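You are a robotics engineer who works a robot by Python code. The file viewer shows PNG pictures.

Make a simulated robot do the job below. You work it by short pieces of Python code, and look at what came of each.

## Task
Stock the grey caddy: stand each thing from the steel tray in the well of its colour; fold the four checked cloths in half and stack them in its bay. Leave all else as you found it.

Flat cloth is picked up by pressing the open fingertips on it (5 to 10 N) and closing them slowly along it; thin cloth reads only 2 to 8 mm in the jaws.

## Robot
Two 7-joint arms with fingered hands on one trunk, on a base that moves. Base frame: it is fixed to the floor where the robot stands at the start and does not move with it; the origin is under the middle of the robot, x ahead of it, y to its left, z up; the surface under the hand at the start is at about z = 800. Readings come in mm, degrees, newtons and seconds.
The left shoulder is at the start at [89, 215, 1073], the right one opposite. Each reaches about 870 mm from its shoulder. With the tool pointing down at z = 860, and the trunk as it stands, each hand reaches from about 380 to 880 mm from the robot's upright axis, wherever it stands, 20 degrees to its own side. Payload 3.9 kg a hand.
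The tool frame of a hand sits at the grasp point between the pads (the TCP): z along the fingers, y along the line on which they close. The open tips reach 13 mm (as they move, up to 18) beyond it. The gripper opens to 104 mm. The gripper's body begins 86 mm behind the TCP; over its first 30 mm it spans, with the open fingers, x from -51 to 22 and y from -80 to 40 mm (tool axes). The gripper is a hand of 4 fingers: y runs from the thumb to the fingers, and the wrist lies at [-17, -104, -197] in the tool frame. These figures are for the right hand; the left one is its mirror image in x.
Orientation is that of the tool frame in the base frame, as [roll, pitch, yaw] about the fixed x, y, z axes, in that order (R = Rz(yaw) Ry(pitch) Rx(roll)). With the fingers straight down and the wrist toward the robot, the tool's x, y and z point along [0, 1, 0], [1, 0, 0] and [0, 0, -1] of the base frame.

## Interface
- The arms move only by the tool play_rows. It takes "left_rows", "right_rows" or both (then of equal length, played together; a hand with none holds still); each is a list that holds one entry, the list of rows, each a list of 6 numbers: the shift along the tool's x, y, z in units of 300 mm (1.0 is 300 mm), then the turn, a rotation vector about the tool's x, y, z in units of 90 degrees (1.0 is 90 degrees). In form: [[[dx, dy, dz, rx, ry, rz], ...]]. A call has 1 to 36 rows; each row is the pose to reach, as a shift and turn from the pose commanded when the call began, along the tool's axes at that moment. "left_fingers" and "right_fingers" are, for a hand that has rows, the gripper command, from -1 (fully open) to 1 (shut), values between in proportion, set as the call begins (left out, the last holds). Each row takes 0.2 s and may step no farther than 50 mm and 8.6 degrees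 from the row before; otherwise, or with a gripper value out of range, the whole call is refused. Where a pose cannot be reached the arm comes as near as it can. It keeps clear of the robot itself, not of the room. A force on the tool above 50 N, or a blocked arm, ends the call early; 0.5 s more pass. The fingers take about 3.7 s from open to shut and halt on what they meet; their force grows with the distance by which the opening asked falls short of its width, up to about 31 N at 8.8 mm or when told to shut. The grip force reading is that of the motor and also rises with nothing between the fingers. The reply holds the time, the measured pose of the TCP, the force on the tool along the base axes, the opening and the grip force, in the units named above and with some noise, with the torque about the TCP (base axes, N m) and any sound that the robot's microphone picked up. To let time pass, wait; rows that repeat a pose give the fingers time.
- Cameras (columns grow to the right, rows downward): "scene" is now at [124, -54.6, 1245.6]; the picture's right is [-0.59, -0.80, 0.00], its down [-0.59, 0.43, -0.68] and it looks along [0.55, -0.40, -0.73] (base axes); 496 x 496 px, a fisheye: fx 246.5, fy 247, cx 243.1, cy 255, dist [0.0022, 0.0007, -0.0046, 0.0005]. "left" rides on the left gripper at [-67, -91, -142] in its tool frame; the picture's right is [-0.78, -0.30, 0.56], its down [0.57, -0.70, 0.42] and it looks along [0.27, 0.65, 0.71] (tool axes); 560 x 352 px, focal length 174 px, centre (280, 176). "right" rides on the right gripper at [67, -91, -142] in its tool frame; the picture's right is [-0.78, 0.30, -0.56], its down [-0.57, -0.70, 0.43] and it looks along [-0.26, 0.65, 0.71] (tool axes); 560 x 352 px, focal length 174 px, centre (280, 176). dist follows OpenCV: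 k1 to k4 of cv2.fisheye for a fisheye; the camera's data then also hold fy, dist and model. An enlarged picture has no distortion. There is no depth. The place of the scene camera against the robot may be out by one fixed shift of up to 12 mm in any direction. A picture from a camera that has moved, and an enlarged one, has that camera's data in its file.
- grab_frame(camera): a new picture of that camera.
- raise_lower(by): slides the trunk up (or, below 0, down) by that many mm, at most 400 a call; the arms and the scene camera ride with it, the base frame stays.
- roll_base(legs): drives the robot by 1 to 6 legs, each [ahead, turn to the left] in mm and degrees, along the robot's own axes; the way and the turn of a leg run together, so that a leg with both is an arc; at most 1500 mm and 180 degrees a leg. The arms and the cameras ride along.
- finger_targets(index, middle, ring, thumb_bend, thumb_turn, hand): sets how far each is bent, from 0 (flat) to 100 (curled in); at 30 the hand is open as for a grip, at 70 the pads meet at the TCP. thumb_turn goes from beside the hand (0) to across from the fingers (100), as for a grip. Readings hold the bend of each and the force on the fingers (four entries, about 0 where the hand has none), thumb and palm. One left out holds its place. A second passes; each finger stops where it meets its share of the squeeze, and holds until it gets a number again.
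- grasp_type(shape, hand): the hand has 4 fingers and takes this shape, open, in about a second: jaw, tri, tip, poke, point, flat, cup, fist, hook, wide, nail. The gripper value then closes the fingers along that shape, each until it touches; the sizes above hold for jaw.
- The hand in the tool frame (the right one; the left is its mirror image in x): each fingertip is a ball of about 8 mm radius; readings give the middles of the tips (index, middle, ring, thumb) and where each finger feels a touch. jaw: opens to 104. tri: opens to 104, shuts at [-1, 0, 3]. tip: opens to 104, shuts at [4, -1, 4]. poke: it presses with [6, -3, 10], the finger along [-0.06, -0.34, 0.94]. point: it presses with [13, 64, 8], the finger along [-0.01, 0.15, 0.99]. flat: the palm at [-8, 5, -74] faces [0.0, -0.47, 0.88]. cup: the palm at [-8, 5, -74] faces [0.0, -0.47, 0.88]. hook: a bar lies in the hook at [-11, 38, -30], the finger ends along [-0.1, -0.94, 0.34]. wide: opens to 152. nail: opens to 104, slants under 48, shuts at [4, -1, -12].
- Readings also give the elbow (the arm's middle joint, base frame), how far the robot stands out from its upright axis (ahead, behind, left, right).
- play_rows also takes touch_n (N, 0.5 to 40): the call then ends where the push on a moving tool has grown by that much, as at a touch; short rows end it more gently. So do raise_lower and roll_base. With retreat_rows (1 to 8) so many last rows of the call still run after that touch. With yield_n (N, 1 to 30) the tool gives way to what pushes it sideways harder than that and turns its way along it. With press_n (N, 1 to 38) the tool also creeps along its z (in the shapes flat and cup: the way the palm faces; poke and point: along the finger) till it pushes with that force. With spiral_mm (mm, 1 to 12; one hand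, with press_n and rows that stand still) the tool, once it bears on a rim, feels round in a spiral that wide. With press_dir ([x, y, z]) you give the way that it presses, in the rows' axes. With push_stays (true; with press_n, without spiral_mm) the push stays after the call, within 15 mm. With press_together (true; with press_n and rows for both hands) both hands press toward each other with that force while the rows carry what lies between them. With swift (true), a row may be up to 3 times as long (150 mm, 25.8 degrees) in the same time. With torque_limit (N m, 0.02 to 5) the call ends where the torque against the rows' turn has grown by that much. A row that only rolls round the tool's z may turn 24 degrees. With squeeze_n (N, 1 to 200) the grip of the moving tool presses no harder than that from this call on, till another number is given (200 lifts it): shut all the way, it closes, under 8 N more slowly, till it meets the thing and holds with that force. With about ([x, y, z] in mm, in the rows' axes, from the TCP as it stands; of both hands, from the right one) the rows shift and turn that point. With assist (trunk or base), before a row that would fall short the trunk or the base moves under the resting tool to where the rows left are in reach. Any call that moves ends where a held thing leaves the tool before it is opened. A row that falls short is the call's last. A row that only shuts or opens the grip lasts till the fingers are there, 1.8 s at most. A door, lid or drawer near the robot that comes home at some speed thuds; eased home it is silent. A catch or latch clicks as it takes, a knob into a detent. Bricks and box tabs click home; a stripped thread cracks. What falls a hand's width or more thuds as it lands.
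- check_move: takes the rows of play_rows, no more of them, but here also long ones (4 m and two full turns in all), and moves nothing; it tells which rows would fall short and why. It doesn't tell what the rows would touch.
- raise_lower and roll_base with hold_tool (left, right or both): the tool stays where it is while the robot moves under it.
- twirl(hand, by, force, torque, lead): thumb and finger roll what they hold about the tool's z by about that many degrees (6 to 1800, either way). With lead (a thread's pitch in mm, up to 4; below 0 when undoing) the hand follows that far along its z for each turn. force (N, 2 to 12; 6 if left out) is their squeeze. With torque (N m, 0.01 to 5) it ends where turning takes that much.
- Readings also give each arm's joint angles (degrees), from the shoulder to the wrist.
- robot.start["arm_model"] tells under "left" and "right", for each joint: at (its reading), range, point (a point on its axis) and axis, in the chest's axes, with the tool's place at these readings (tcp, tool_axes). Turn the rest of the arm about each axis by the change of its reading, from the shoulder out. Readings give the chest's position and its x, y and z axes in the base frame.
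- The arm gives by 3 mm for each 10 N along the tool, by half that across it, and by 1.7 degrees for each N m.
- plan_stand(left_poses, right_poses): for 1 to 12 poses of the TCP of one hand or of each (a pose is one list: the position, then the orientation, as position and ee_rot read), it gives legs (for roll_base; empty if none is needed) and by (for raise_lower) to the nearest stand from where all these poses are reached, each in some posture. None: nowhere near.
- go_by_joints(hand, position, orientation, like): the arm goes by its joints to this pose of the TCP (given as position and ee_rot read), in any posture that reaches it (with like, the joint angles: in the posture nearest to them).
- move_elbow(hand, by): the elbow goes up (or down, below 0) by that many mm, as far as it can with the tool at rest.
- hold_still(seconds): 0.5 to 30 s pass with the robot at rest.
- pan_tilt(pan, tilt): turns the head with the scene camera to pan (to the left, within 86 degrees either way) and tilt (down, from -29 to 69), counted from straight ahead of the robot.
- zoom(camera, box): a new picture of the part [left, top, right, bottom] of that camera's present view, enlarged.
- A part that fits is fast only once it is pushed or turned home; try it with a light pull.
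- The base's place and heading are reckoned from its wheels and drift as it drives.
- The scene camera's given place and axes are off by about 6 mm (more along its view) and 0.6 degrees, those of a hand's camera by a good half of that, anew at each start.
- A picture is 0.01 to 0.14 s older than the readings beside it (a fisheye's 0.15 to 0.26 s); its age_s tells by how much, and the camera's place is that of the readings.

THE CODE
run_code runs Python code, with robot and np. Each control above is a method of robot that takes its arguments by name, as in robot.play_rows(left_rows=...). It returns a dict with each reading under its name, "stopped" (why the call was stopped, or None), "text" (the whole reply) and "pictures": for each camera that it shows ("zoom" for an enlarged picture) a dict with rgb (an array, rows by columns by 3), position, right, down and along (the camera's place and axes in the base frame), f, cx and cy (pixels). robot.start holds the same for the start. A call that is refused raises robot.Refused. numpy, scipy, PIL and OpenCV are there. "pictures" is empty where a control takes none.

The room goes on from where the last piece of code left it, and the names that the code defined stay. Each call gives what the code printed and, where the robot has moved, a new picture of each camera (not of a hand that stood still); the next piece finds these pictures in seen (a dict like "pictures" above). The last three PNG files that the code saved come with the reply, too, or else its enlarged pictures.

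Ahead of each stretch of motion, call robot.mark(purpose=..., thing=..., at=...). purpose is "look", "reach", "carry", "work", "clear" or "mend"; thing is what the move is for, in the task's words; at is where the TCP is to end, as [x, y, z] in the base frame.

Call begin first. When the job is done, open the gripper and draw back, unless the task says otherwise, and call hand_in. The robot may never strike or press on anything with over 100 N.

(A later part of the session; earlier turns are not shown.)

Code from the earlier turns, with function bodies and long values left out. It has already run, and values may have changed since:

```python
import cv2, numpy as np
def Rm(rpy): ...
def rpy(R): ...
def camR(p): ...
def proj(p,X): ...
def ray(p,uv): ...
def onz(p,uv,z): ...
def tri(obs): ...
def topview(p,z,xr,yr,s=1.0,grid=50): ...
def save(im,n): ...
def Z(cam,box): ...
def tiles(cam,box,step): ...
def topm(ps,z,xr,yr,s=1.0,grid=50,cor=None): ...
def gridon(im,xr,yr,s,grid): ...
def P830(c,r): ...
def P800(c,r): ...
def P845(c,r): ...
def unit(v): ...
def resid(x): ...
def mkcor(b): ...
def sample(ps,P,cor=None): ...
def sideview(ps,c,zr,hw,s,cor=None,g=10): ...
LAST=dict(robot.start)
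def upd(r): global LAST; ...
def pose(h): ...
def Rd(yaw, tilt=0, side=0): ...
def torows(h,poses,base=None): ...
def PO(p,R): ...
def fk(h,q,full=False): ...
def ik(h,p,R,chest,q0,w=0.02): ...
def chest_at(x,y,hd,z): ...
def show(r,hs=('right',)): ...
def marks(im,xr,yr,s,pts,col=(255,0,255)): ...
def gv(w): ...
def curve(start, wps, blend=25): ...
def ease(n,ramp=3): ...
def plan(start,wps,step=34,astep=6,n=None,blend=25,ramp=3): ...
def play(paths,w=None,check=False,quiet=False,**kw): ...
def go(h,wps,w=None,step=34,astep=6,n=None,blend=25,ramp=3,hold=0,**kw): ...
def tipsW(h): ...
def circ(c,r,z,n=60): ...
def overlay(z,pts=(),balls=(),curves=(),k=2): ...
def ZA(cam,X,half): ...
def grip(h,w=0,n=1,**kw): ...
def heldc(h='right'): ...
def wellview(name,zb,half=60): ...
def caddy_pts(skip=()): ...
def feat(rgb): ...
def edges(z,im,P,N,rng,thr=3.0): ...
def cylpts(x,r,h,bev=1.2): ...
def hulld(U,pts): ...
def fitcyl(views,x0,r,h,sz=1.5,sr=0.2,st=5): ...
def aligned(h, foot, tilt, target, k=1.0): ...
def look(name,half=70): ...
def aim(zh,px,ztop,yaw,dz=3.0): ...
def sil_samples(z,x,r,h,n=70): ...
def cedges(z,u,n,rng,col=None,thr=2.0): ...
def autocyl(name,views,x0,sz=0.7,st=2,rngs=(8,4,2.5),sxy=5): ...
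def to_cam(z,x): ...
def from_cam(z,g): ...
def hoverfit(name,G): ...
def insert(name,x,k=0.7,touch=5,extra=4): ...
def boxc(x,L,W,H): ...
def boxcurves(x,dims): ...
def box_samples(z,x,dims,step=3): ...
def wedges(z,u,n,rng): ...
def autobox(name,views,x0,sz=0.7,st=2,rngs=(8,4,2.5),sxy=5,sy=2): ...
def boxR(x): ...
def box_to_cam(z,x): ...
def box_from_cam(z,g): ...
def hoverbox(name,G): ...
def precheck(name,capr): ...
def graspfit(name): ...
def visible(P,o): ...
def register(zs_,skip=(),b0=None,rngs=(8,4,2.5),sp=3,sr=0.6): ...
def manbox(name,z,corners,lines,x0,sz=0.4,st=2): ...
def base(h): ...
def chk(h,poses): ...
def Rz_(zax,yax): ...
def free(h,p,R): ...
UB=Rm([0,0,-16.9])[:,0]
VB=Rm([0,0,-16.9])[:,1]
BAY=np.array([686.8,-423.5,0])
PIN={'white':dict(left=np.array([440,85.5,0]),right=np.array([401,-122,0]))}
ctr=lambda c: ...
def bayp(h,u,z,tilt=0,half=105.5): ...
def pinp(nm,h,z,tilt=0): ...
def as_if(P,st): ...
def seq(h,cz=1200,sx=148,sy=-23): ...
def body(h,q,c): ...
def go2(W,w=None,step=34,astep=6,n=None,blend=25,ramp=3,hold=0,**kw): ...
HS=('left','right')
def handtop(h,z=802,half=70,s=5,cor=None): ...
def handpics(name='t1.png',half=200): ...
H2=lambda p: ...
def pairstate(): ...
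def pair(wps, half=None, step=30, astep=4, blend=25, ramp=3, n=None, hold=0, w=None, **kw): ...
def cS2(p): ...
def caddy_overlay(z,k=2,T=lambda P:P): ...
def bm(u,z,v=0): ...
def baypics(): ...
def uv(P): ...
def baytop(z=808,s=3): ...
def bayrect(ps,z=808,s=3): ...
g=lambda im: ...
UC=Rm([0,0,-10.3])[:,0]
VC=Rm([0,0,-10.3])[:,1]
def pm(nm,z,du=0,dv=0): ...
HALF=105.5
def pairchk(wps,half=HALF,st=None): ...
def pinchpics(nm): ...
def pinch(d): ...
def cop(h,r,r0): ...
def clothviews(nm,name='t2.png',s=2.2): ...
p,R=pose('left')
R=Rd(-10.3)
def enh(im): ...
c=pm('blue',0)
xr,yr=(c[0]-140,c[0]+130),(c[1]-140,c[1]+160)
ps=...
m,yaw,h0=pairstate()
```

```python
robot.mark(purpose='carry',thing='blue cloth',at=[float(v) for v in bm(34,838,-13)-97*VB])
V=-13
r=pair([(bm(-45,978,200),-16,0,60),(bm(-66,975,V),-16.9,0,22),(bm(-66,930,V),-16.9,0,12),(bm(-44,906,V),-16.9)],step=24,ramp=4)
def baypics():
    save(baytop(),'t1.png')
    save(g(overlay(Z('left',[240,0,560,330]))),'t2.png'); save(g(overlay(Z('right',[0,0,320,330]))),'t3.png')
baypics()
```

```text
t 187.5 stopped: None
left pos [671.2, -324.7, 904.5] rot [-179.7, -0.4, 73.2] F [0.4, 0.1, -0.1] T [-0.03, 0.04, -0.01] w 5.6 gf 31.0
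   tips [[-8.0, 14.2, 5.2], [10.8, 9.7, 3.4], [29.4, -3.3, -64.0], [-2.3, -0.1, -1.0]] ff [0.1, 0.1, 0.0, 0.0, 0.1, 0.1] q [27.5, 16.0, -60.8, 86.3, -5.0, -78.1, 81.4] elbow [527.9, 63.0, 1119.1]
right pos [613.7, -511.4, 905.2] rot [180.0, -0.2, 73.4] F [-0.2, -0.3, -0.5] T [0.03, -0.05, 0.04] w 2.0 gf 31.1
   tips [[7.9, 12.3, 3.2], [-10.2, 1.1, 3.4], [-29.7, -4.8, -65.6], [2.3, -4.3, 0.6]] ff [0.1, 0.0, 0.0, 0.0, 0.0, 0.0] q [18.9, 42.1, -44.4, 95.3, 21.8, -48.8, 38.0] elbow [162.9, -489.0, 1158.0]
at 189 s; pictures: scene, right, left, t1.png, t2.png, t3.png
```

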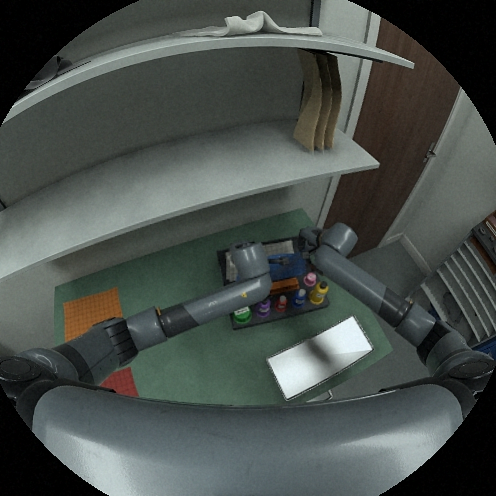

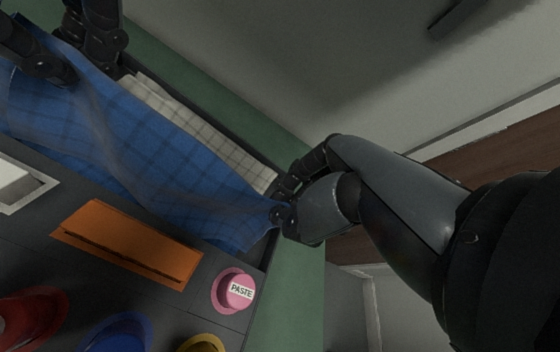

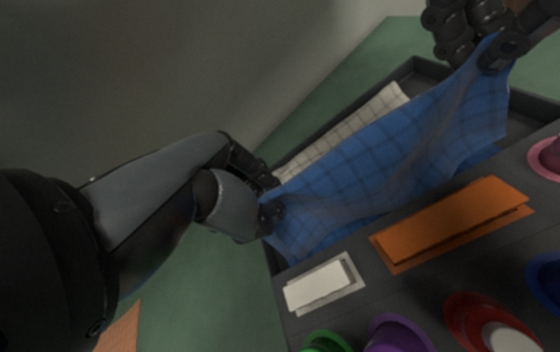

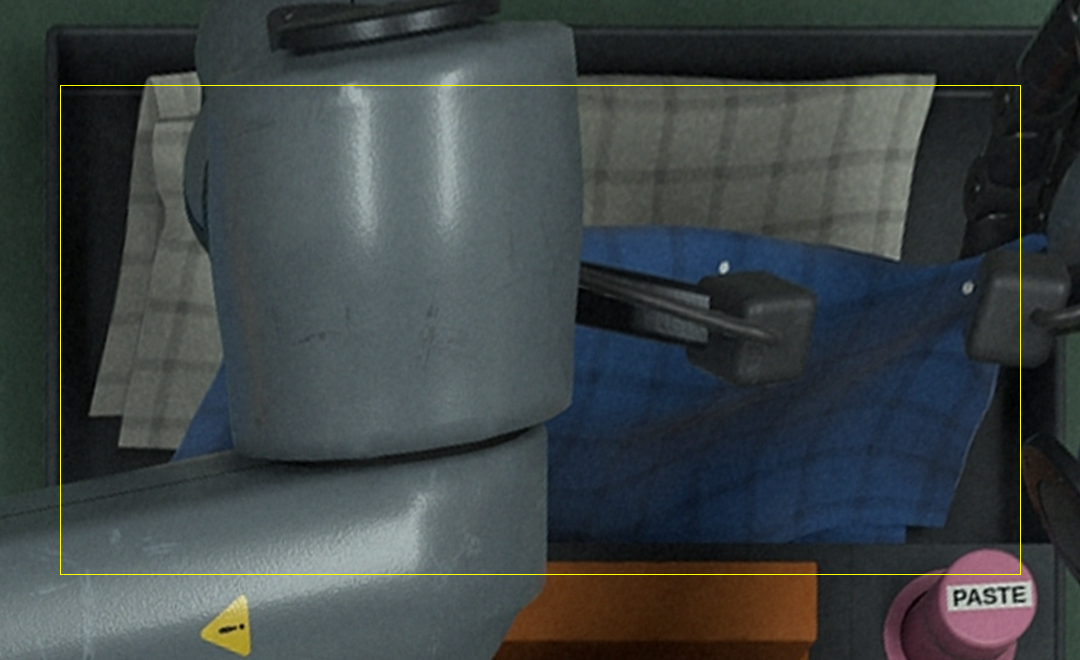

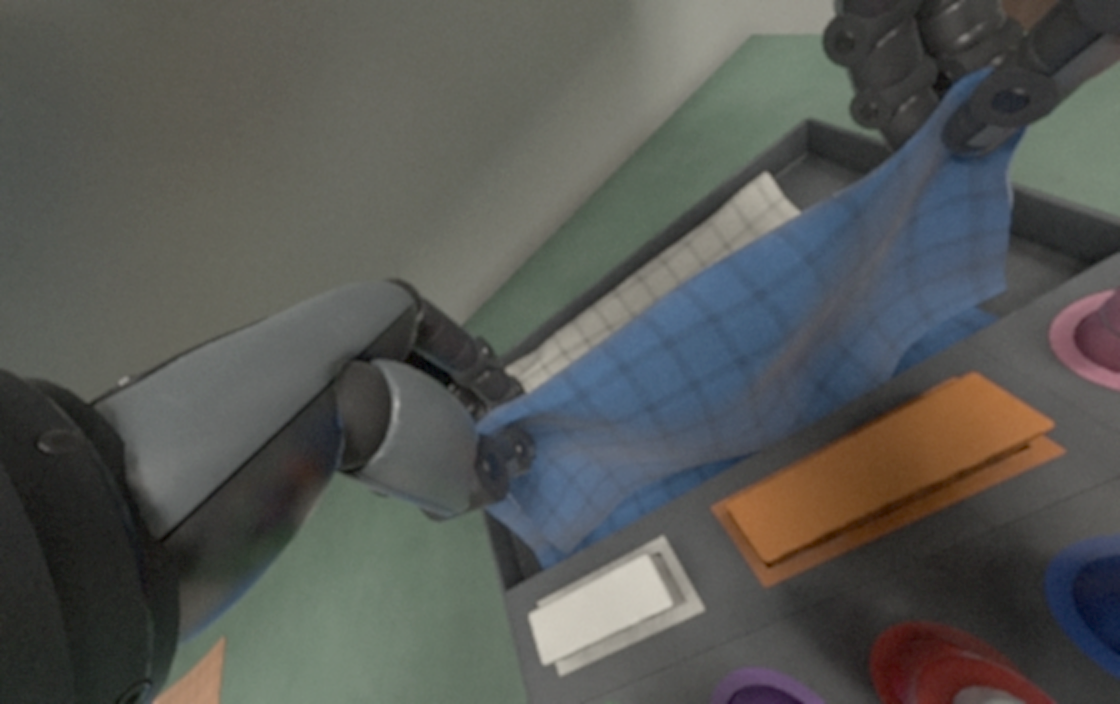

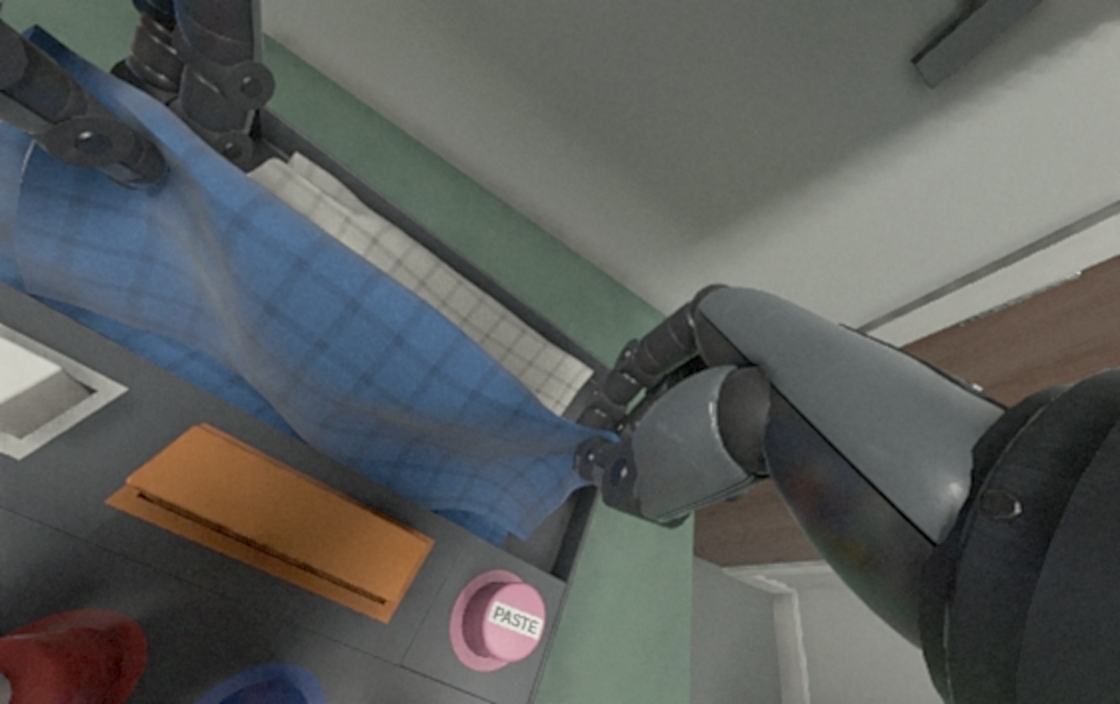

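```python
V=-7
r=pair([(bm(-2,880,V-2),-16.9,-4,15),(bm(38,840,V),-16.9,-12)],step=14,ramp=3)
baypics()
```

```text
t 191.2 stopped: None
left pos [750.7, -343.3, 839.6] rot [-168.3, 0.1, 73.3] F [0.3, 0.3, 0.3] T [-0.04, 0.03, -0.03] w 5.6 gf 31.1
   tips [[-8.2, 13.0, 5.0], [10.8, 9.7, 3.4], [29.4, -3.3, -64.0], [-2.3, -0.1, -1.0]] ff [0.1, 0.1, 0.0, 0.1, 0.1, 0.0] q [40.6, 7.7, -56.4, 52.6, 15.1, -61.3, 70.0] elbow [547.9, -8.9, 1153.8]
right pos [693.4, -529.8, 839.7] rot [-168.3, -0.2, 73.3] F [-0.1, -0.4, -0.2] T [0.06, -0.01, 0.03] w 2.0 gf 30.7
   tips [[8.6, 11.0, 3.3], [-10.2, 1.1, 3.4], [-29.7, -4.8, -65.6], [2.3, -4.3, 0.6]] ff [0.1, 0.0, 0.0, 0.0, 0.1, 0.1] q [41.8, 22.5, -51.4, 51.6, 40.3, -46.5, 22.3] elbow [310.1, -446.9, 1175.0]
at 191 s; pictures: scene, right, left, t1.png, t2.png, t3.png
```

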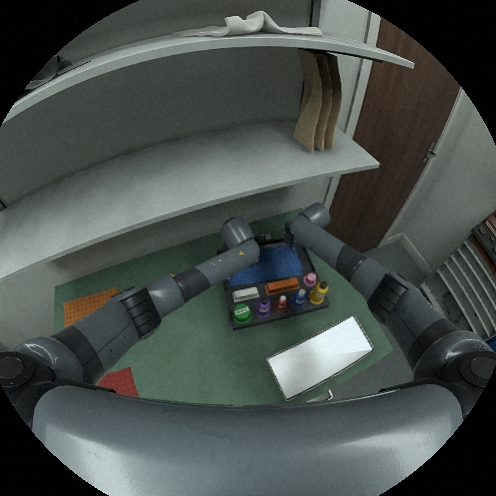

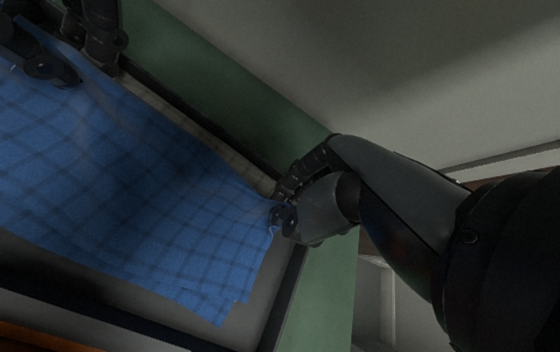

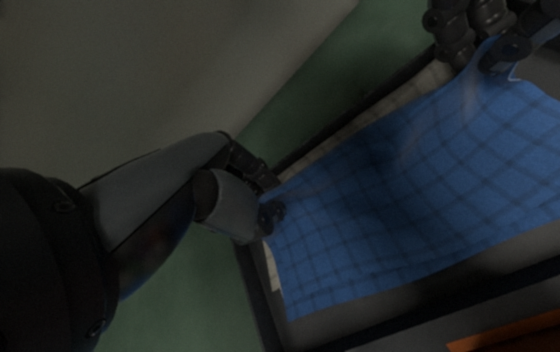

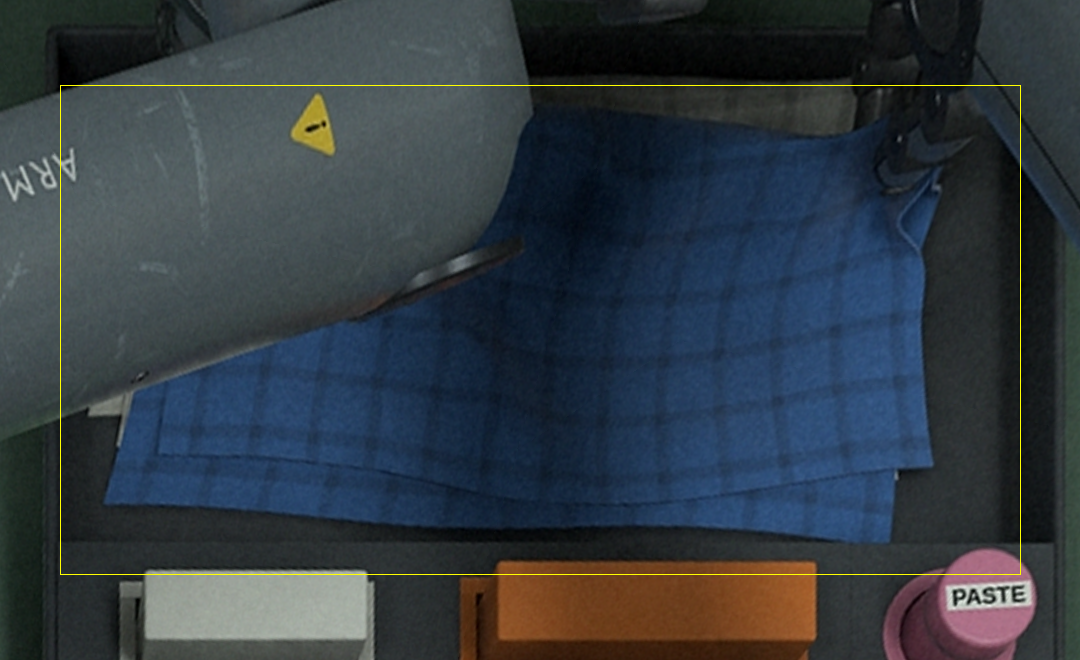

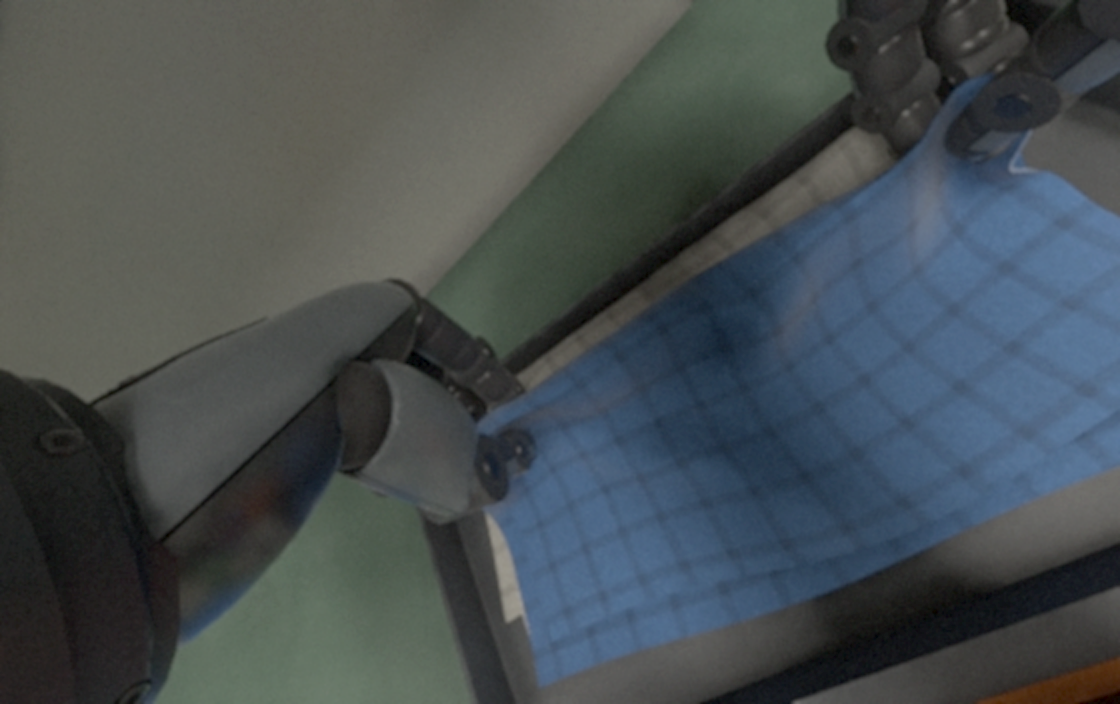

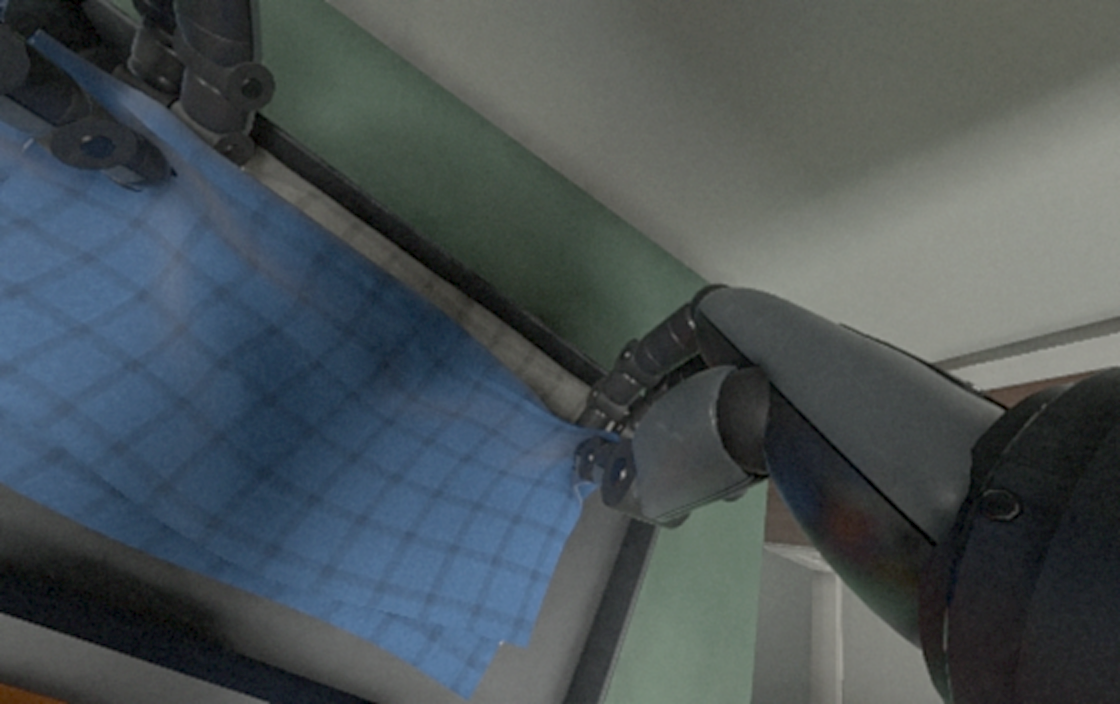

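```python
robot.mark(purpose='clear',thing='blue cloth',at=[float(v) for v in bm(30,885,V)-97*VB])
r=pair([(bm(41,843,V),-16.9,-12)],n=2,hold=4,w=26,quiet=True)
r=pair([(bm(44,868,V),-16.9,-12,15),(bm(25,895,V),-16.9,-12)],step=18,quiet=True)
save(g(baytop()),'t1.png')
save(g(bayrect([Z('left',[200,60,560,352])])),'t2.png'); save(g(bayrect([Z('right',[0,60,360,352])])),'t3.png')
```

```text
at 194 s; pictures: scene, right, left, t1.png, t2.png, t3.png
```

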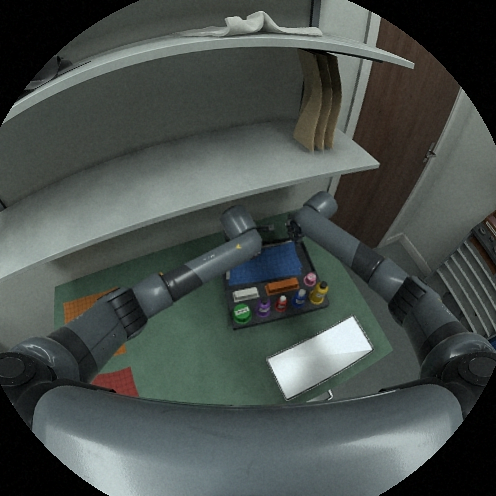

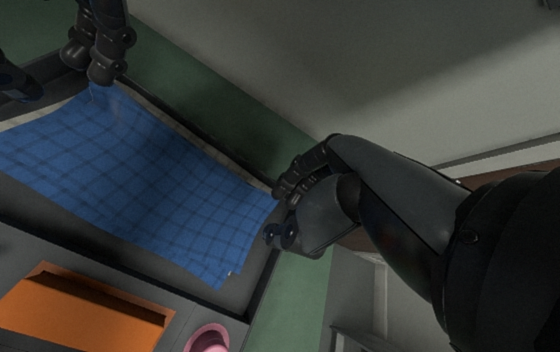

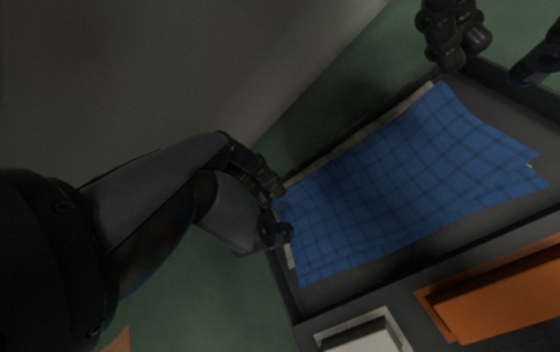

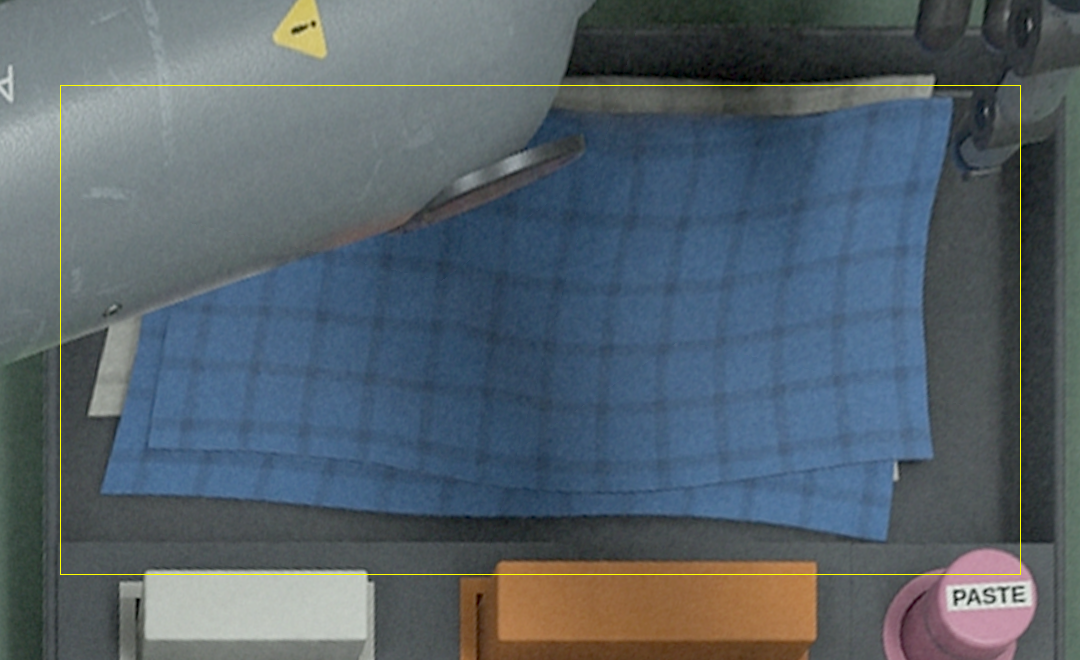

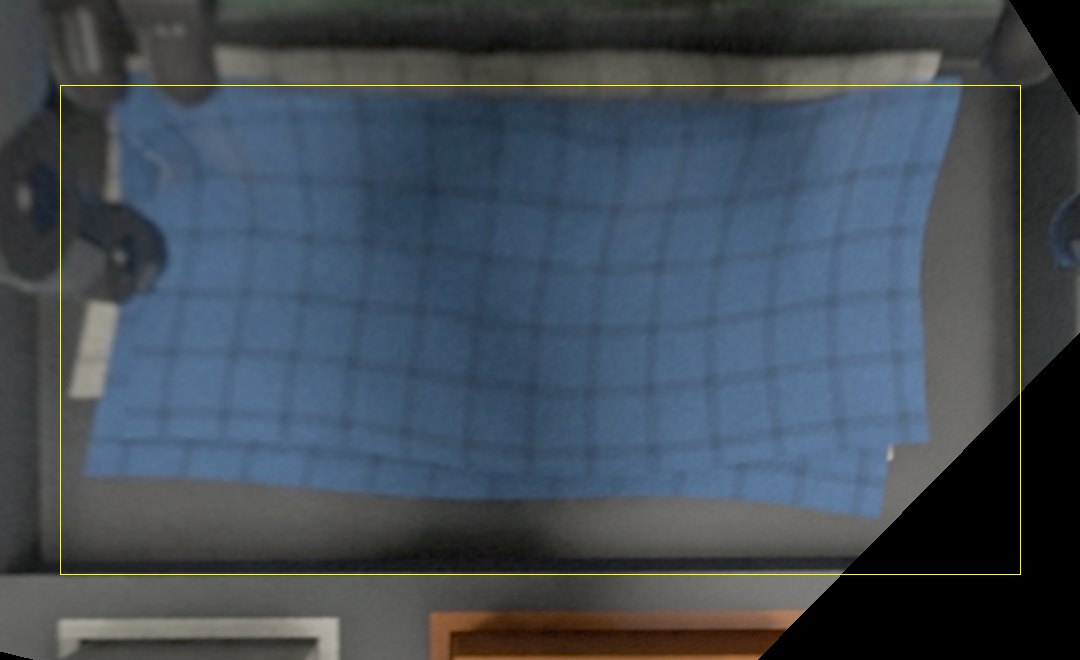

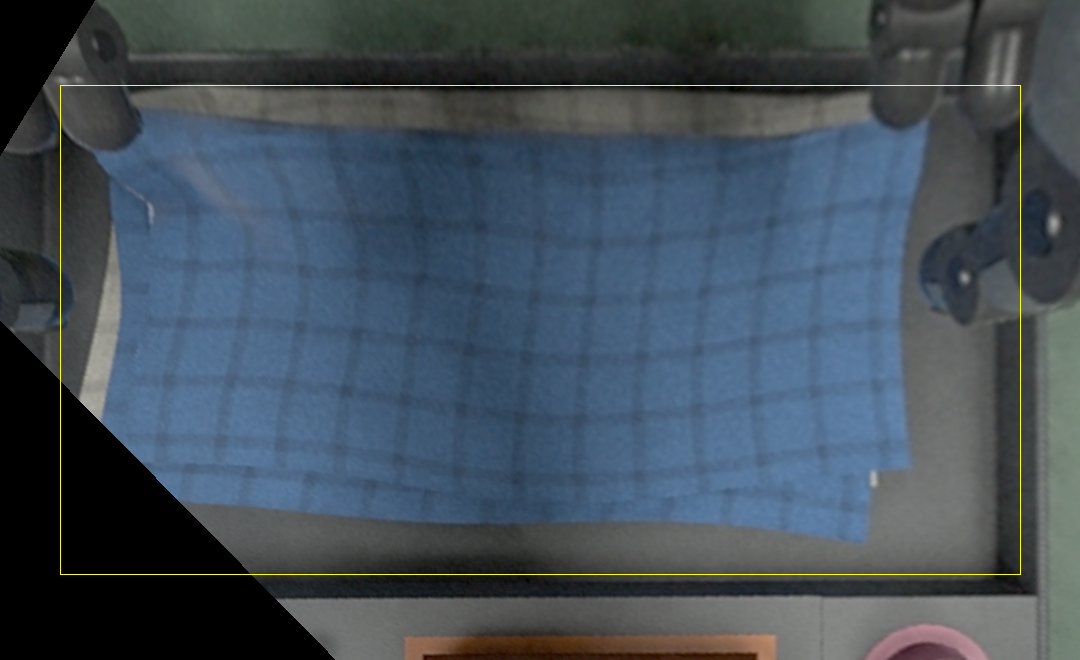

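```python
robot.mark(purpose='mend',thing='blue cloth',at=[float(v) for v in bm(-26,836,0)-107*VB])
r=pair([(bm(-24,862,0),-16.9,-20,14),(bm(-25,838,0),-16.9,-20)],half=106,step=12,w=8)
for h in HS: print([uv(t) for t in tipsW(h)])
def sideviews():
    zl=ZA('left',np.r_[pose('right')[0][:2],815],90); zr=ZA('right',np.r_[pose('left')[0][:2],815],90)
    save(g(np.vstack([overlay(zl),overlay(zr)])),'t3.png')
sideviews(); save(g(baytop()),'t1.png')
```

```text
t 196.6 stopped: None
left pos [694.1, -310.6, 837.4] rot [-160.0, 0.1, 73.2] F [0.3, 0.4, 0.2] T [-0.07, 0.04, -0.02] w 8.4 gf 0.1
   tips [[-7.8, 12.6, 3.6], [10.6, 11.9, 4.6], [29.8, -6.3, -53.6], [0.0, -13.3, 1.4]] ff [0.0, 0.0, 0.0, 0.0, 0.0, 0.1] q [33.2, 12.3, -54.5, 67.7, 18.6, -71.4, 68.1] elbow [539.9, 31.1, 1134.1]
right pos [634.0, -513.3, 837.7] rot [-159.8, -0.3, 73.2] F [-0.2, -0.4, 0.1] T [0.06, -0.03, 0.0] w 6.4 gf 0.1
   tips [[7.9, 12.8, 4.1], [-10.2, 10.9, 3.9], [-31.0, -6.9, -54.0], [-0.3, -12.2, 3.3]] ff [0.0, 0.0, 0.1, 0.0, 0.0, 0.1] q [36.2, 29.1, -51.4, 65.4, 41.7, -57.7, 24.9] elbow [271.0, -467.1, 1168.1]
[array([-15.2, 102.4, 829.7]), array([-16.2, 120.7, 829. ]), array([-13.5, 140.1, 889.9]), array([-38.8, 110.1, 840.6])]
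[array([-13.8, -93.3, 829.5]), array([ -15.5, -111.4,  830.2]), array([ -12.2, -132.5,  890.6]), array([ -37. , -101.6,  838.8])]
at 197 s; pictures: scene, right, left, t3.png, t1.png
```

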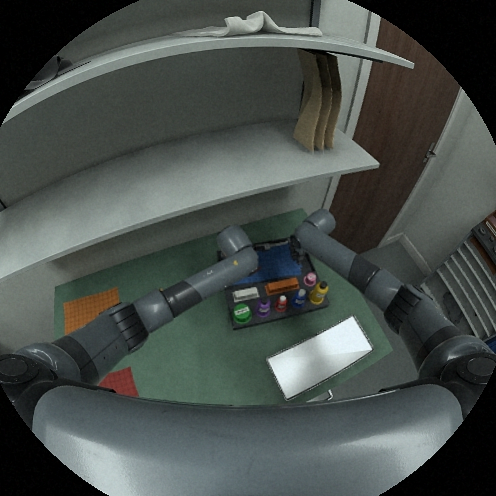

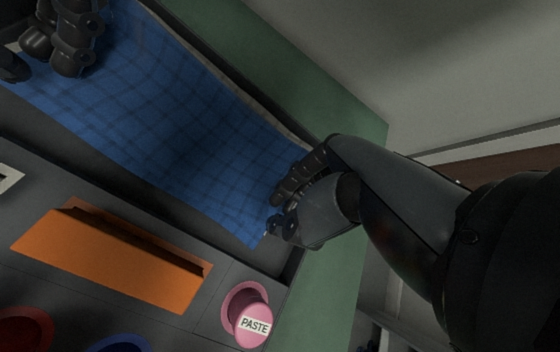

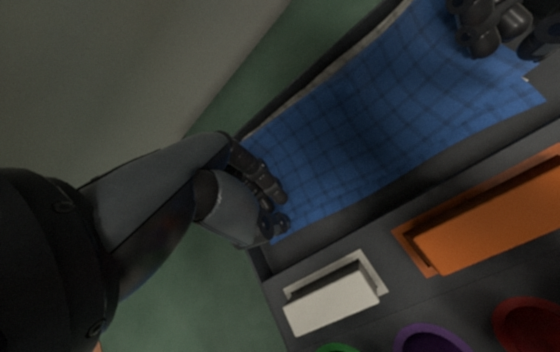

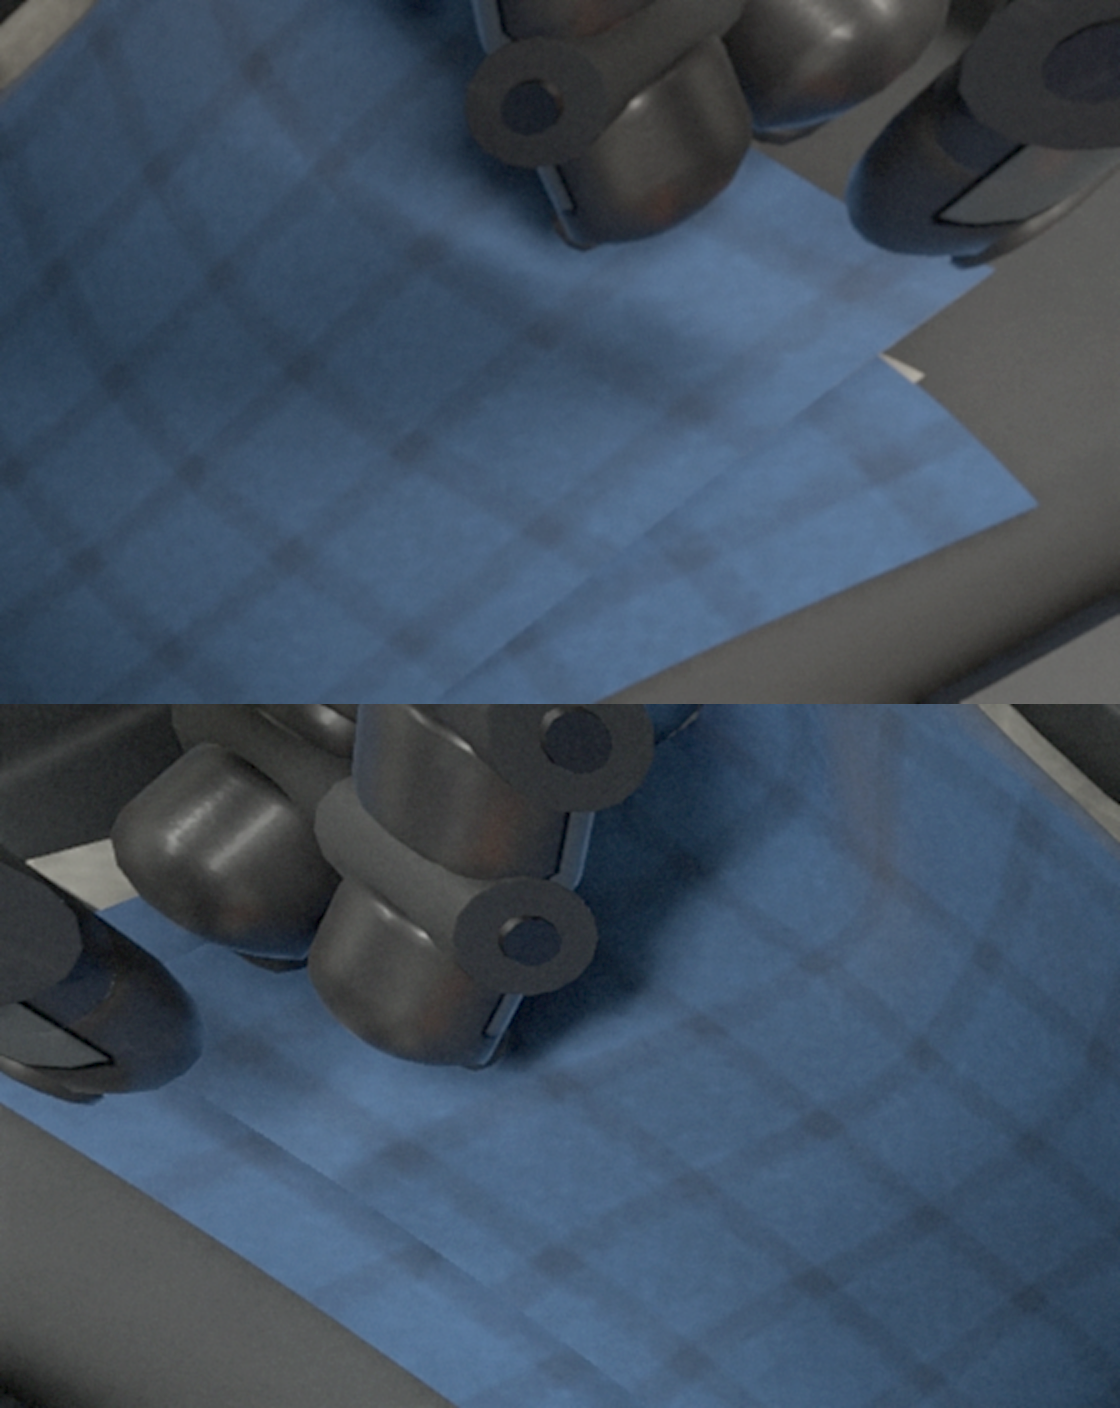

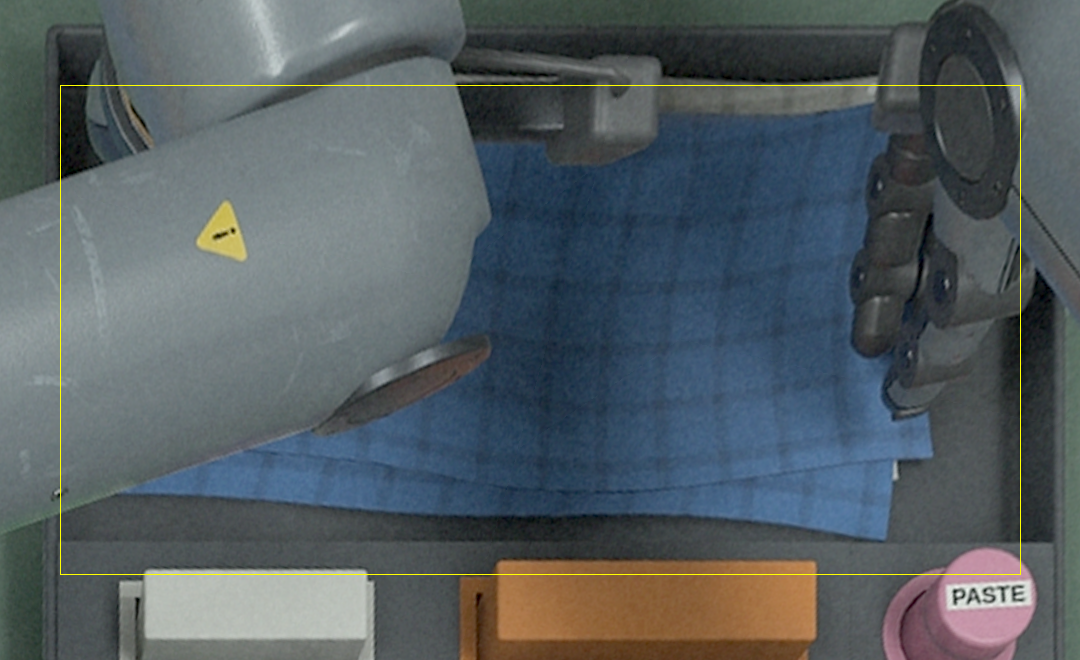

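```python
print(PIN, HALF, BAY, UB, VB, UC, VC)
pairstate()
```

```text
{'white': {'left': array([440. ,  85.5,   0. ]), 'right': array([ 401, -122,    0])}, 'red': {'left': array([487.95, 401.77,   0.  ]), 'right': array([448.95, 194.27,   0.  ])}, 'blue': {'left': array([746.58,  38.79,   0.  ]), 'right': array([ 707.58, -168.71,    0.  ])}, 'orange': {'left': array([794.84, 355.4 ,   0.  ]), 'right': array([755.84, 147.9 ,   0.  ])}} 105.5 [ 686.8 -423.5    0. ] [ 0.96 -0.29 -0.  ] [0.29 0.96 0.  ] [ 0.98 -0.18 -0.  ] [0.18 0.98 0.  ]
at 197 s; pictures: none, as the robot has not moved
```

```python
p=robot.grab_frame(camera='scene')['pictures']['scene']
save(p['rgb'],'t0.png')
sideviews(); 
baytop()
```

```text
at 197 s; pictures: t0.png, t3.png
```

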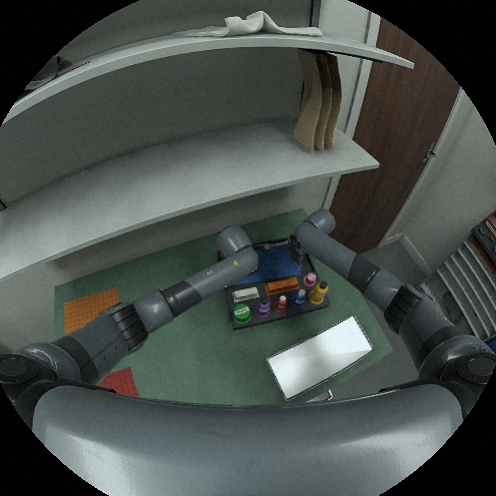

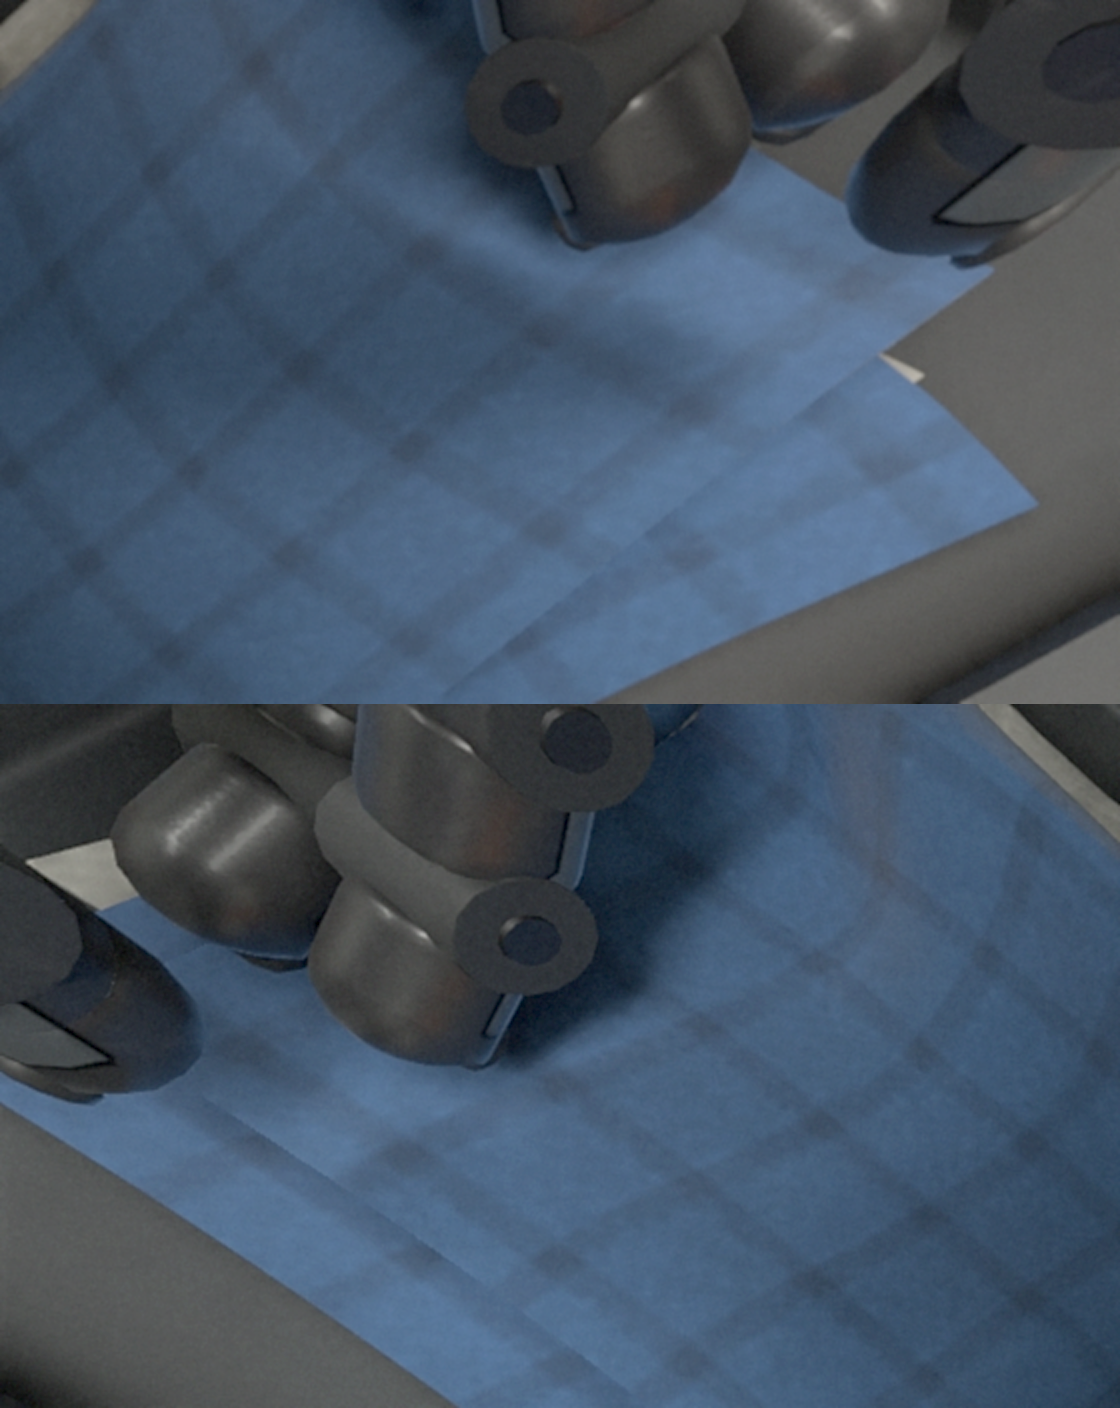

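```python
save(g(baytop()),'t1.png')
for h in HS: print(h, uv(pose(h)[0]), [uv(t) for t in tipsW(h)], LAST[h+'_ft_force'], LAST[h+'_grip_width'])
```

```text
left [-25.8 110.1 837.4] [array([-15.2, 102.4, 829.7]), array([-16.2, 120.7, 829. ]), array([-13.5, 140.1, 889.9]), array([-38.8, 110.1, 840.6])] [0.3, 0.4, 0.2] 8.4
right [ -24.4 -101.3  837.7] [array([-13.8, -93.3, 829.5]), array([ -15.5, -111.4,  830.2]), array([ -12.2, -132.5,  890.6]), array([ -37. , -101.6,  838.8])] [-0.2, -0.4, 0.1] 6.4
at 197 s; pictures: t1.png
```

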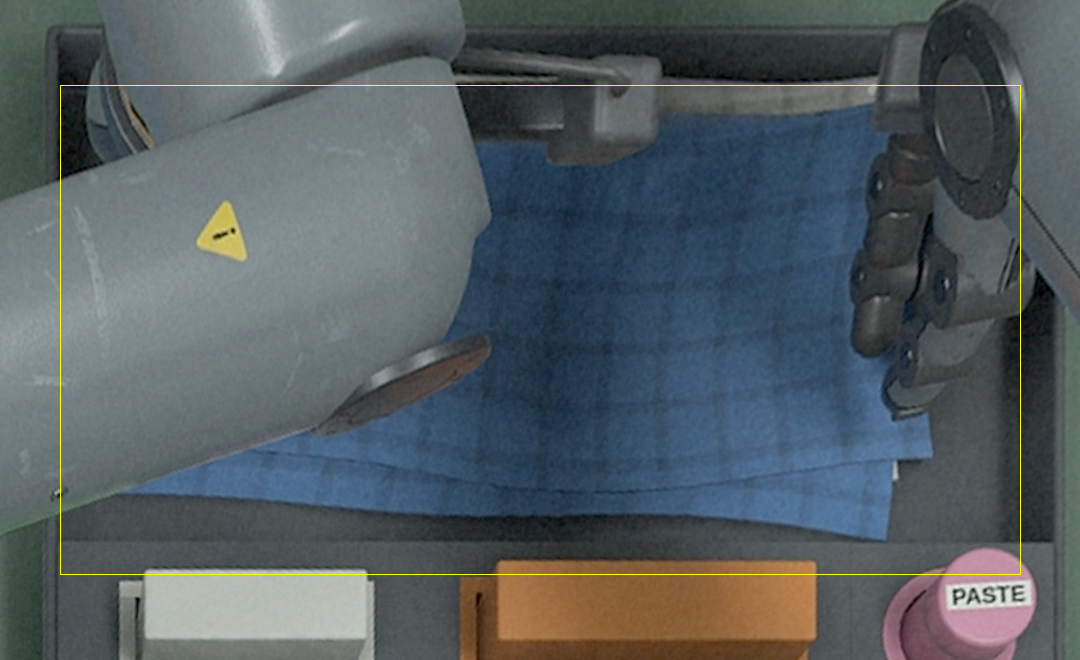

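```python
robot.mark(purpose='mend',thing='blue checked cloth',at=list(map(float,bm(-40,828,5))))
m,yaw,hf=pairstate()
r=pair([(m+[0,0,-9.5],yaw,-20)],n=4,hold=1,touch_n=2.0)
for h in HS: print(h, uv(pose(h)[0]), [uv(t) for t in tipsW(h)])
sideviews()
```

```text
t 197.7 stopped: None
left pos [695.2, -309.9, 829.2] rot [-160.0, 0.1, 73.2] F [0.1, 0.3, 0.0] T [-0.05, 0.02, -0.01] w 8.4 gf 0.0
   tips [[-7.8, 12.6, 3.6], [10.6, 11.9, 4.6], [29.8, -6.3, -53.6], [0.0, -13.3, 1.4]] ff [0.0, 0.0, 0.0, 0.0, 0.1, 0.0] q [33.3, 11.7, -54.8, 65.8, 18.5, -69.9, 68.0] elbow [538.9, 27.9, 1133.9]
right pos [634.0, -513.0, 828.5] rot [-159.8, -0.3, 73.2] F [-0.2, -0.1, 0.1] T [0.01, -0.02, 0.0] w 6.4 gf 0.1
   tips [[7.9, 12.8, 4.1], [-10.2, 10.9, 3.9], [-31.0, -6.9, -54.0], [-0.3, -12.2, 3.3]] ff [0.0, 0.0, 0.0, 0.0, 0.1, 0.0] q [36.3, 28.0, -51.8, 63.2, 41.7, -56.3, 24.4] elbow [273.9, -463.1, 1166.3]
left [-25.  111.1 829.2] [array([-14.4, 103.3, 821.5]), array([-15.4, 121.7, 820.8]), array([-12.6, 141. , 881.7]), array([-38. , 111.1, 832.4])]
right [ -24.5 -101.   828.5] [array([-13.9, -93. , 820.3]), array([ -15.6, -111.1,  821. ]), array([ -12.3, -132.2,  881.4]), array([ -37.1, -101.3,  829.6])]
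at 198 s; pictures: scene, right, left, t3.png
```

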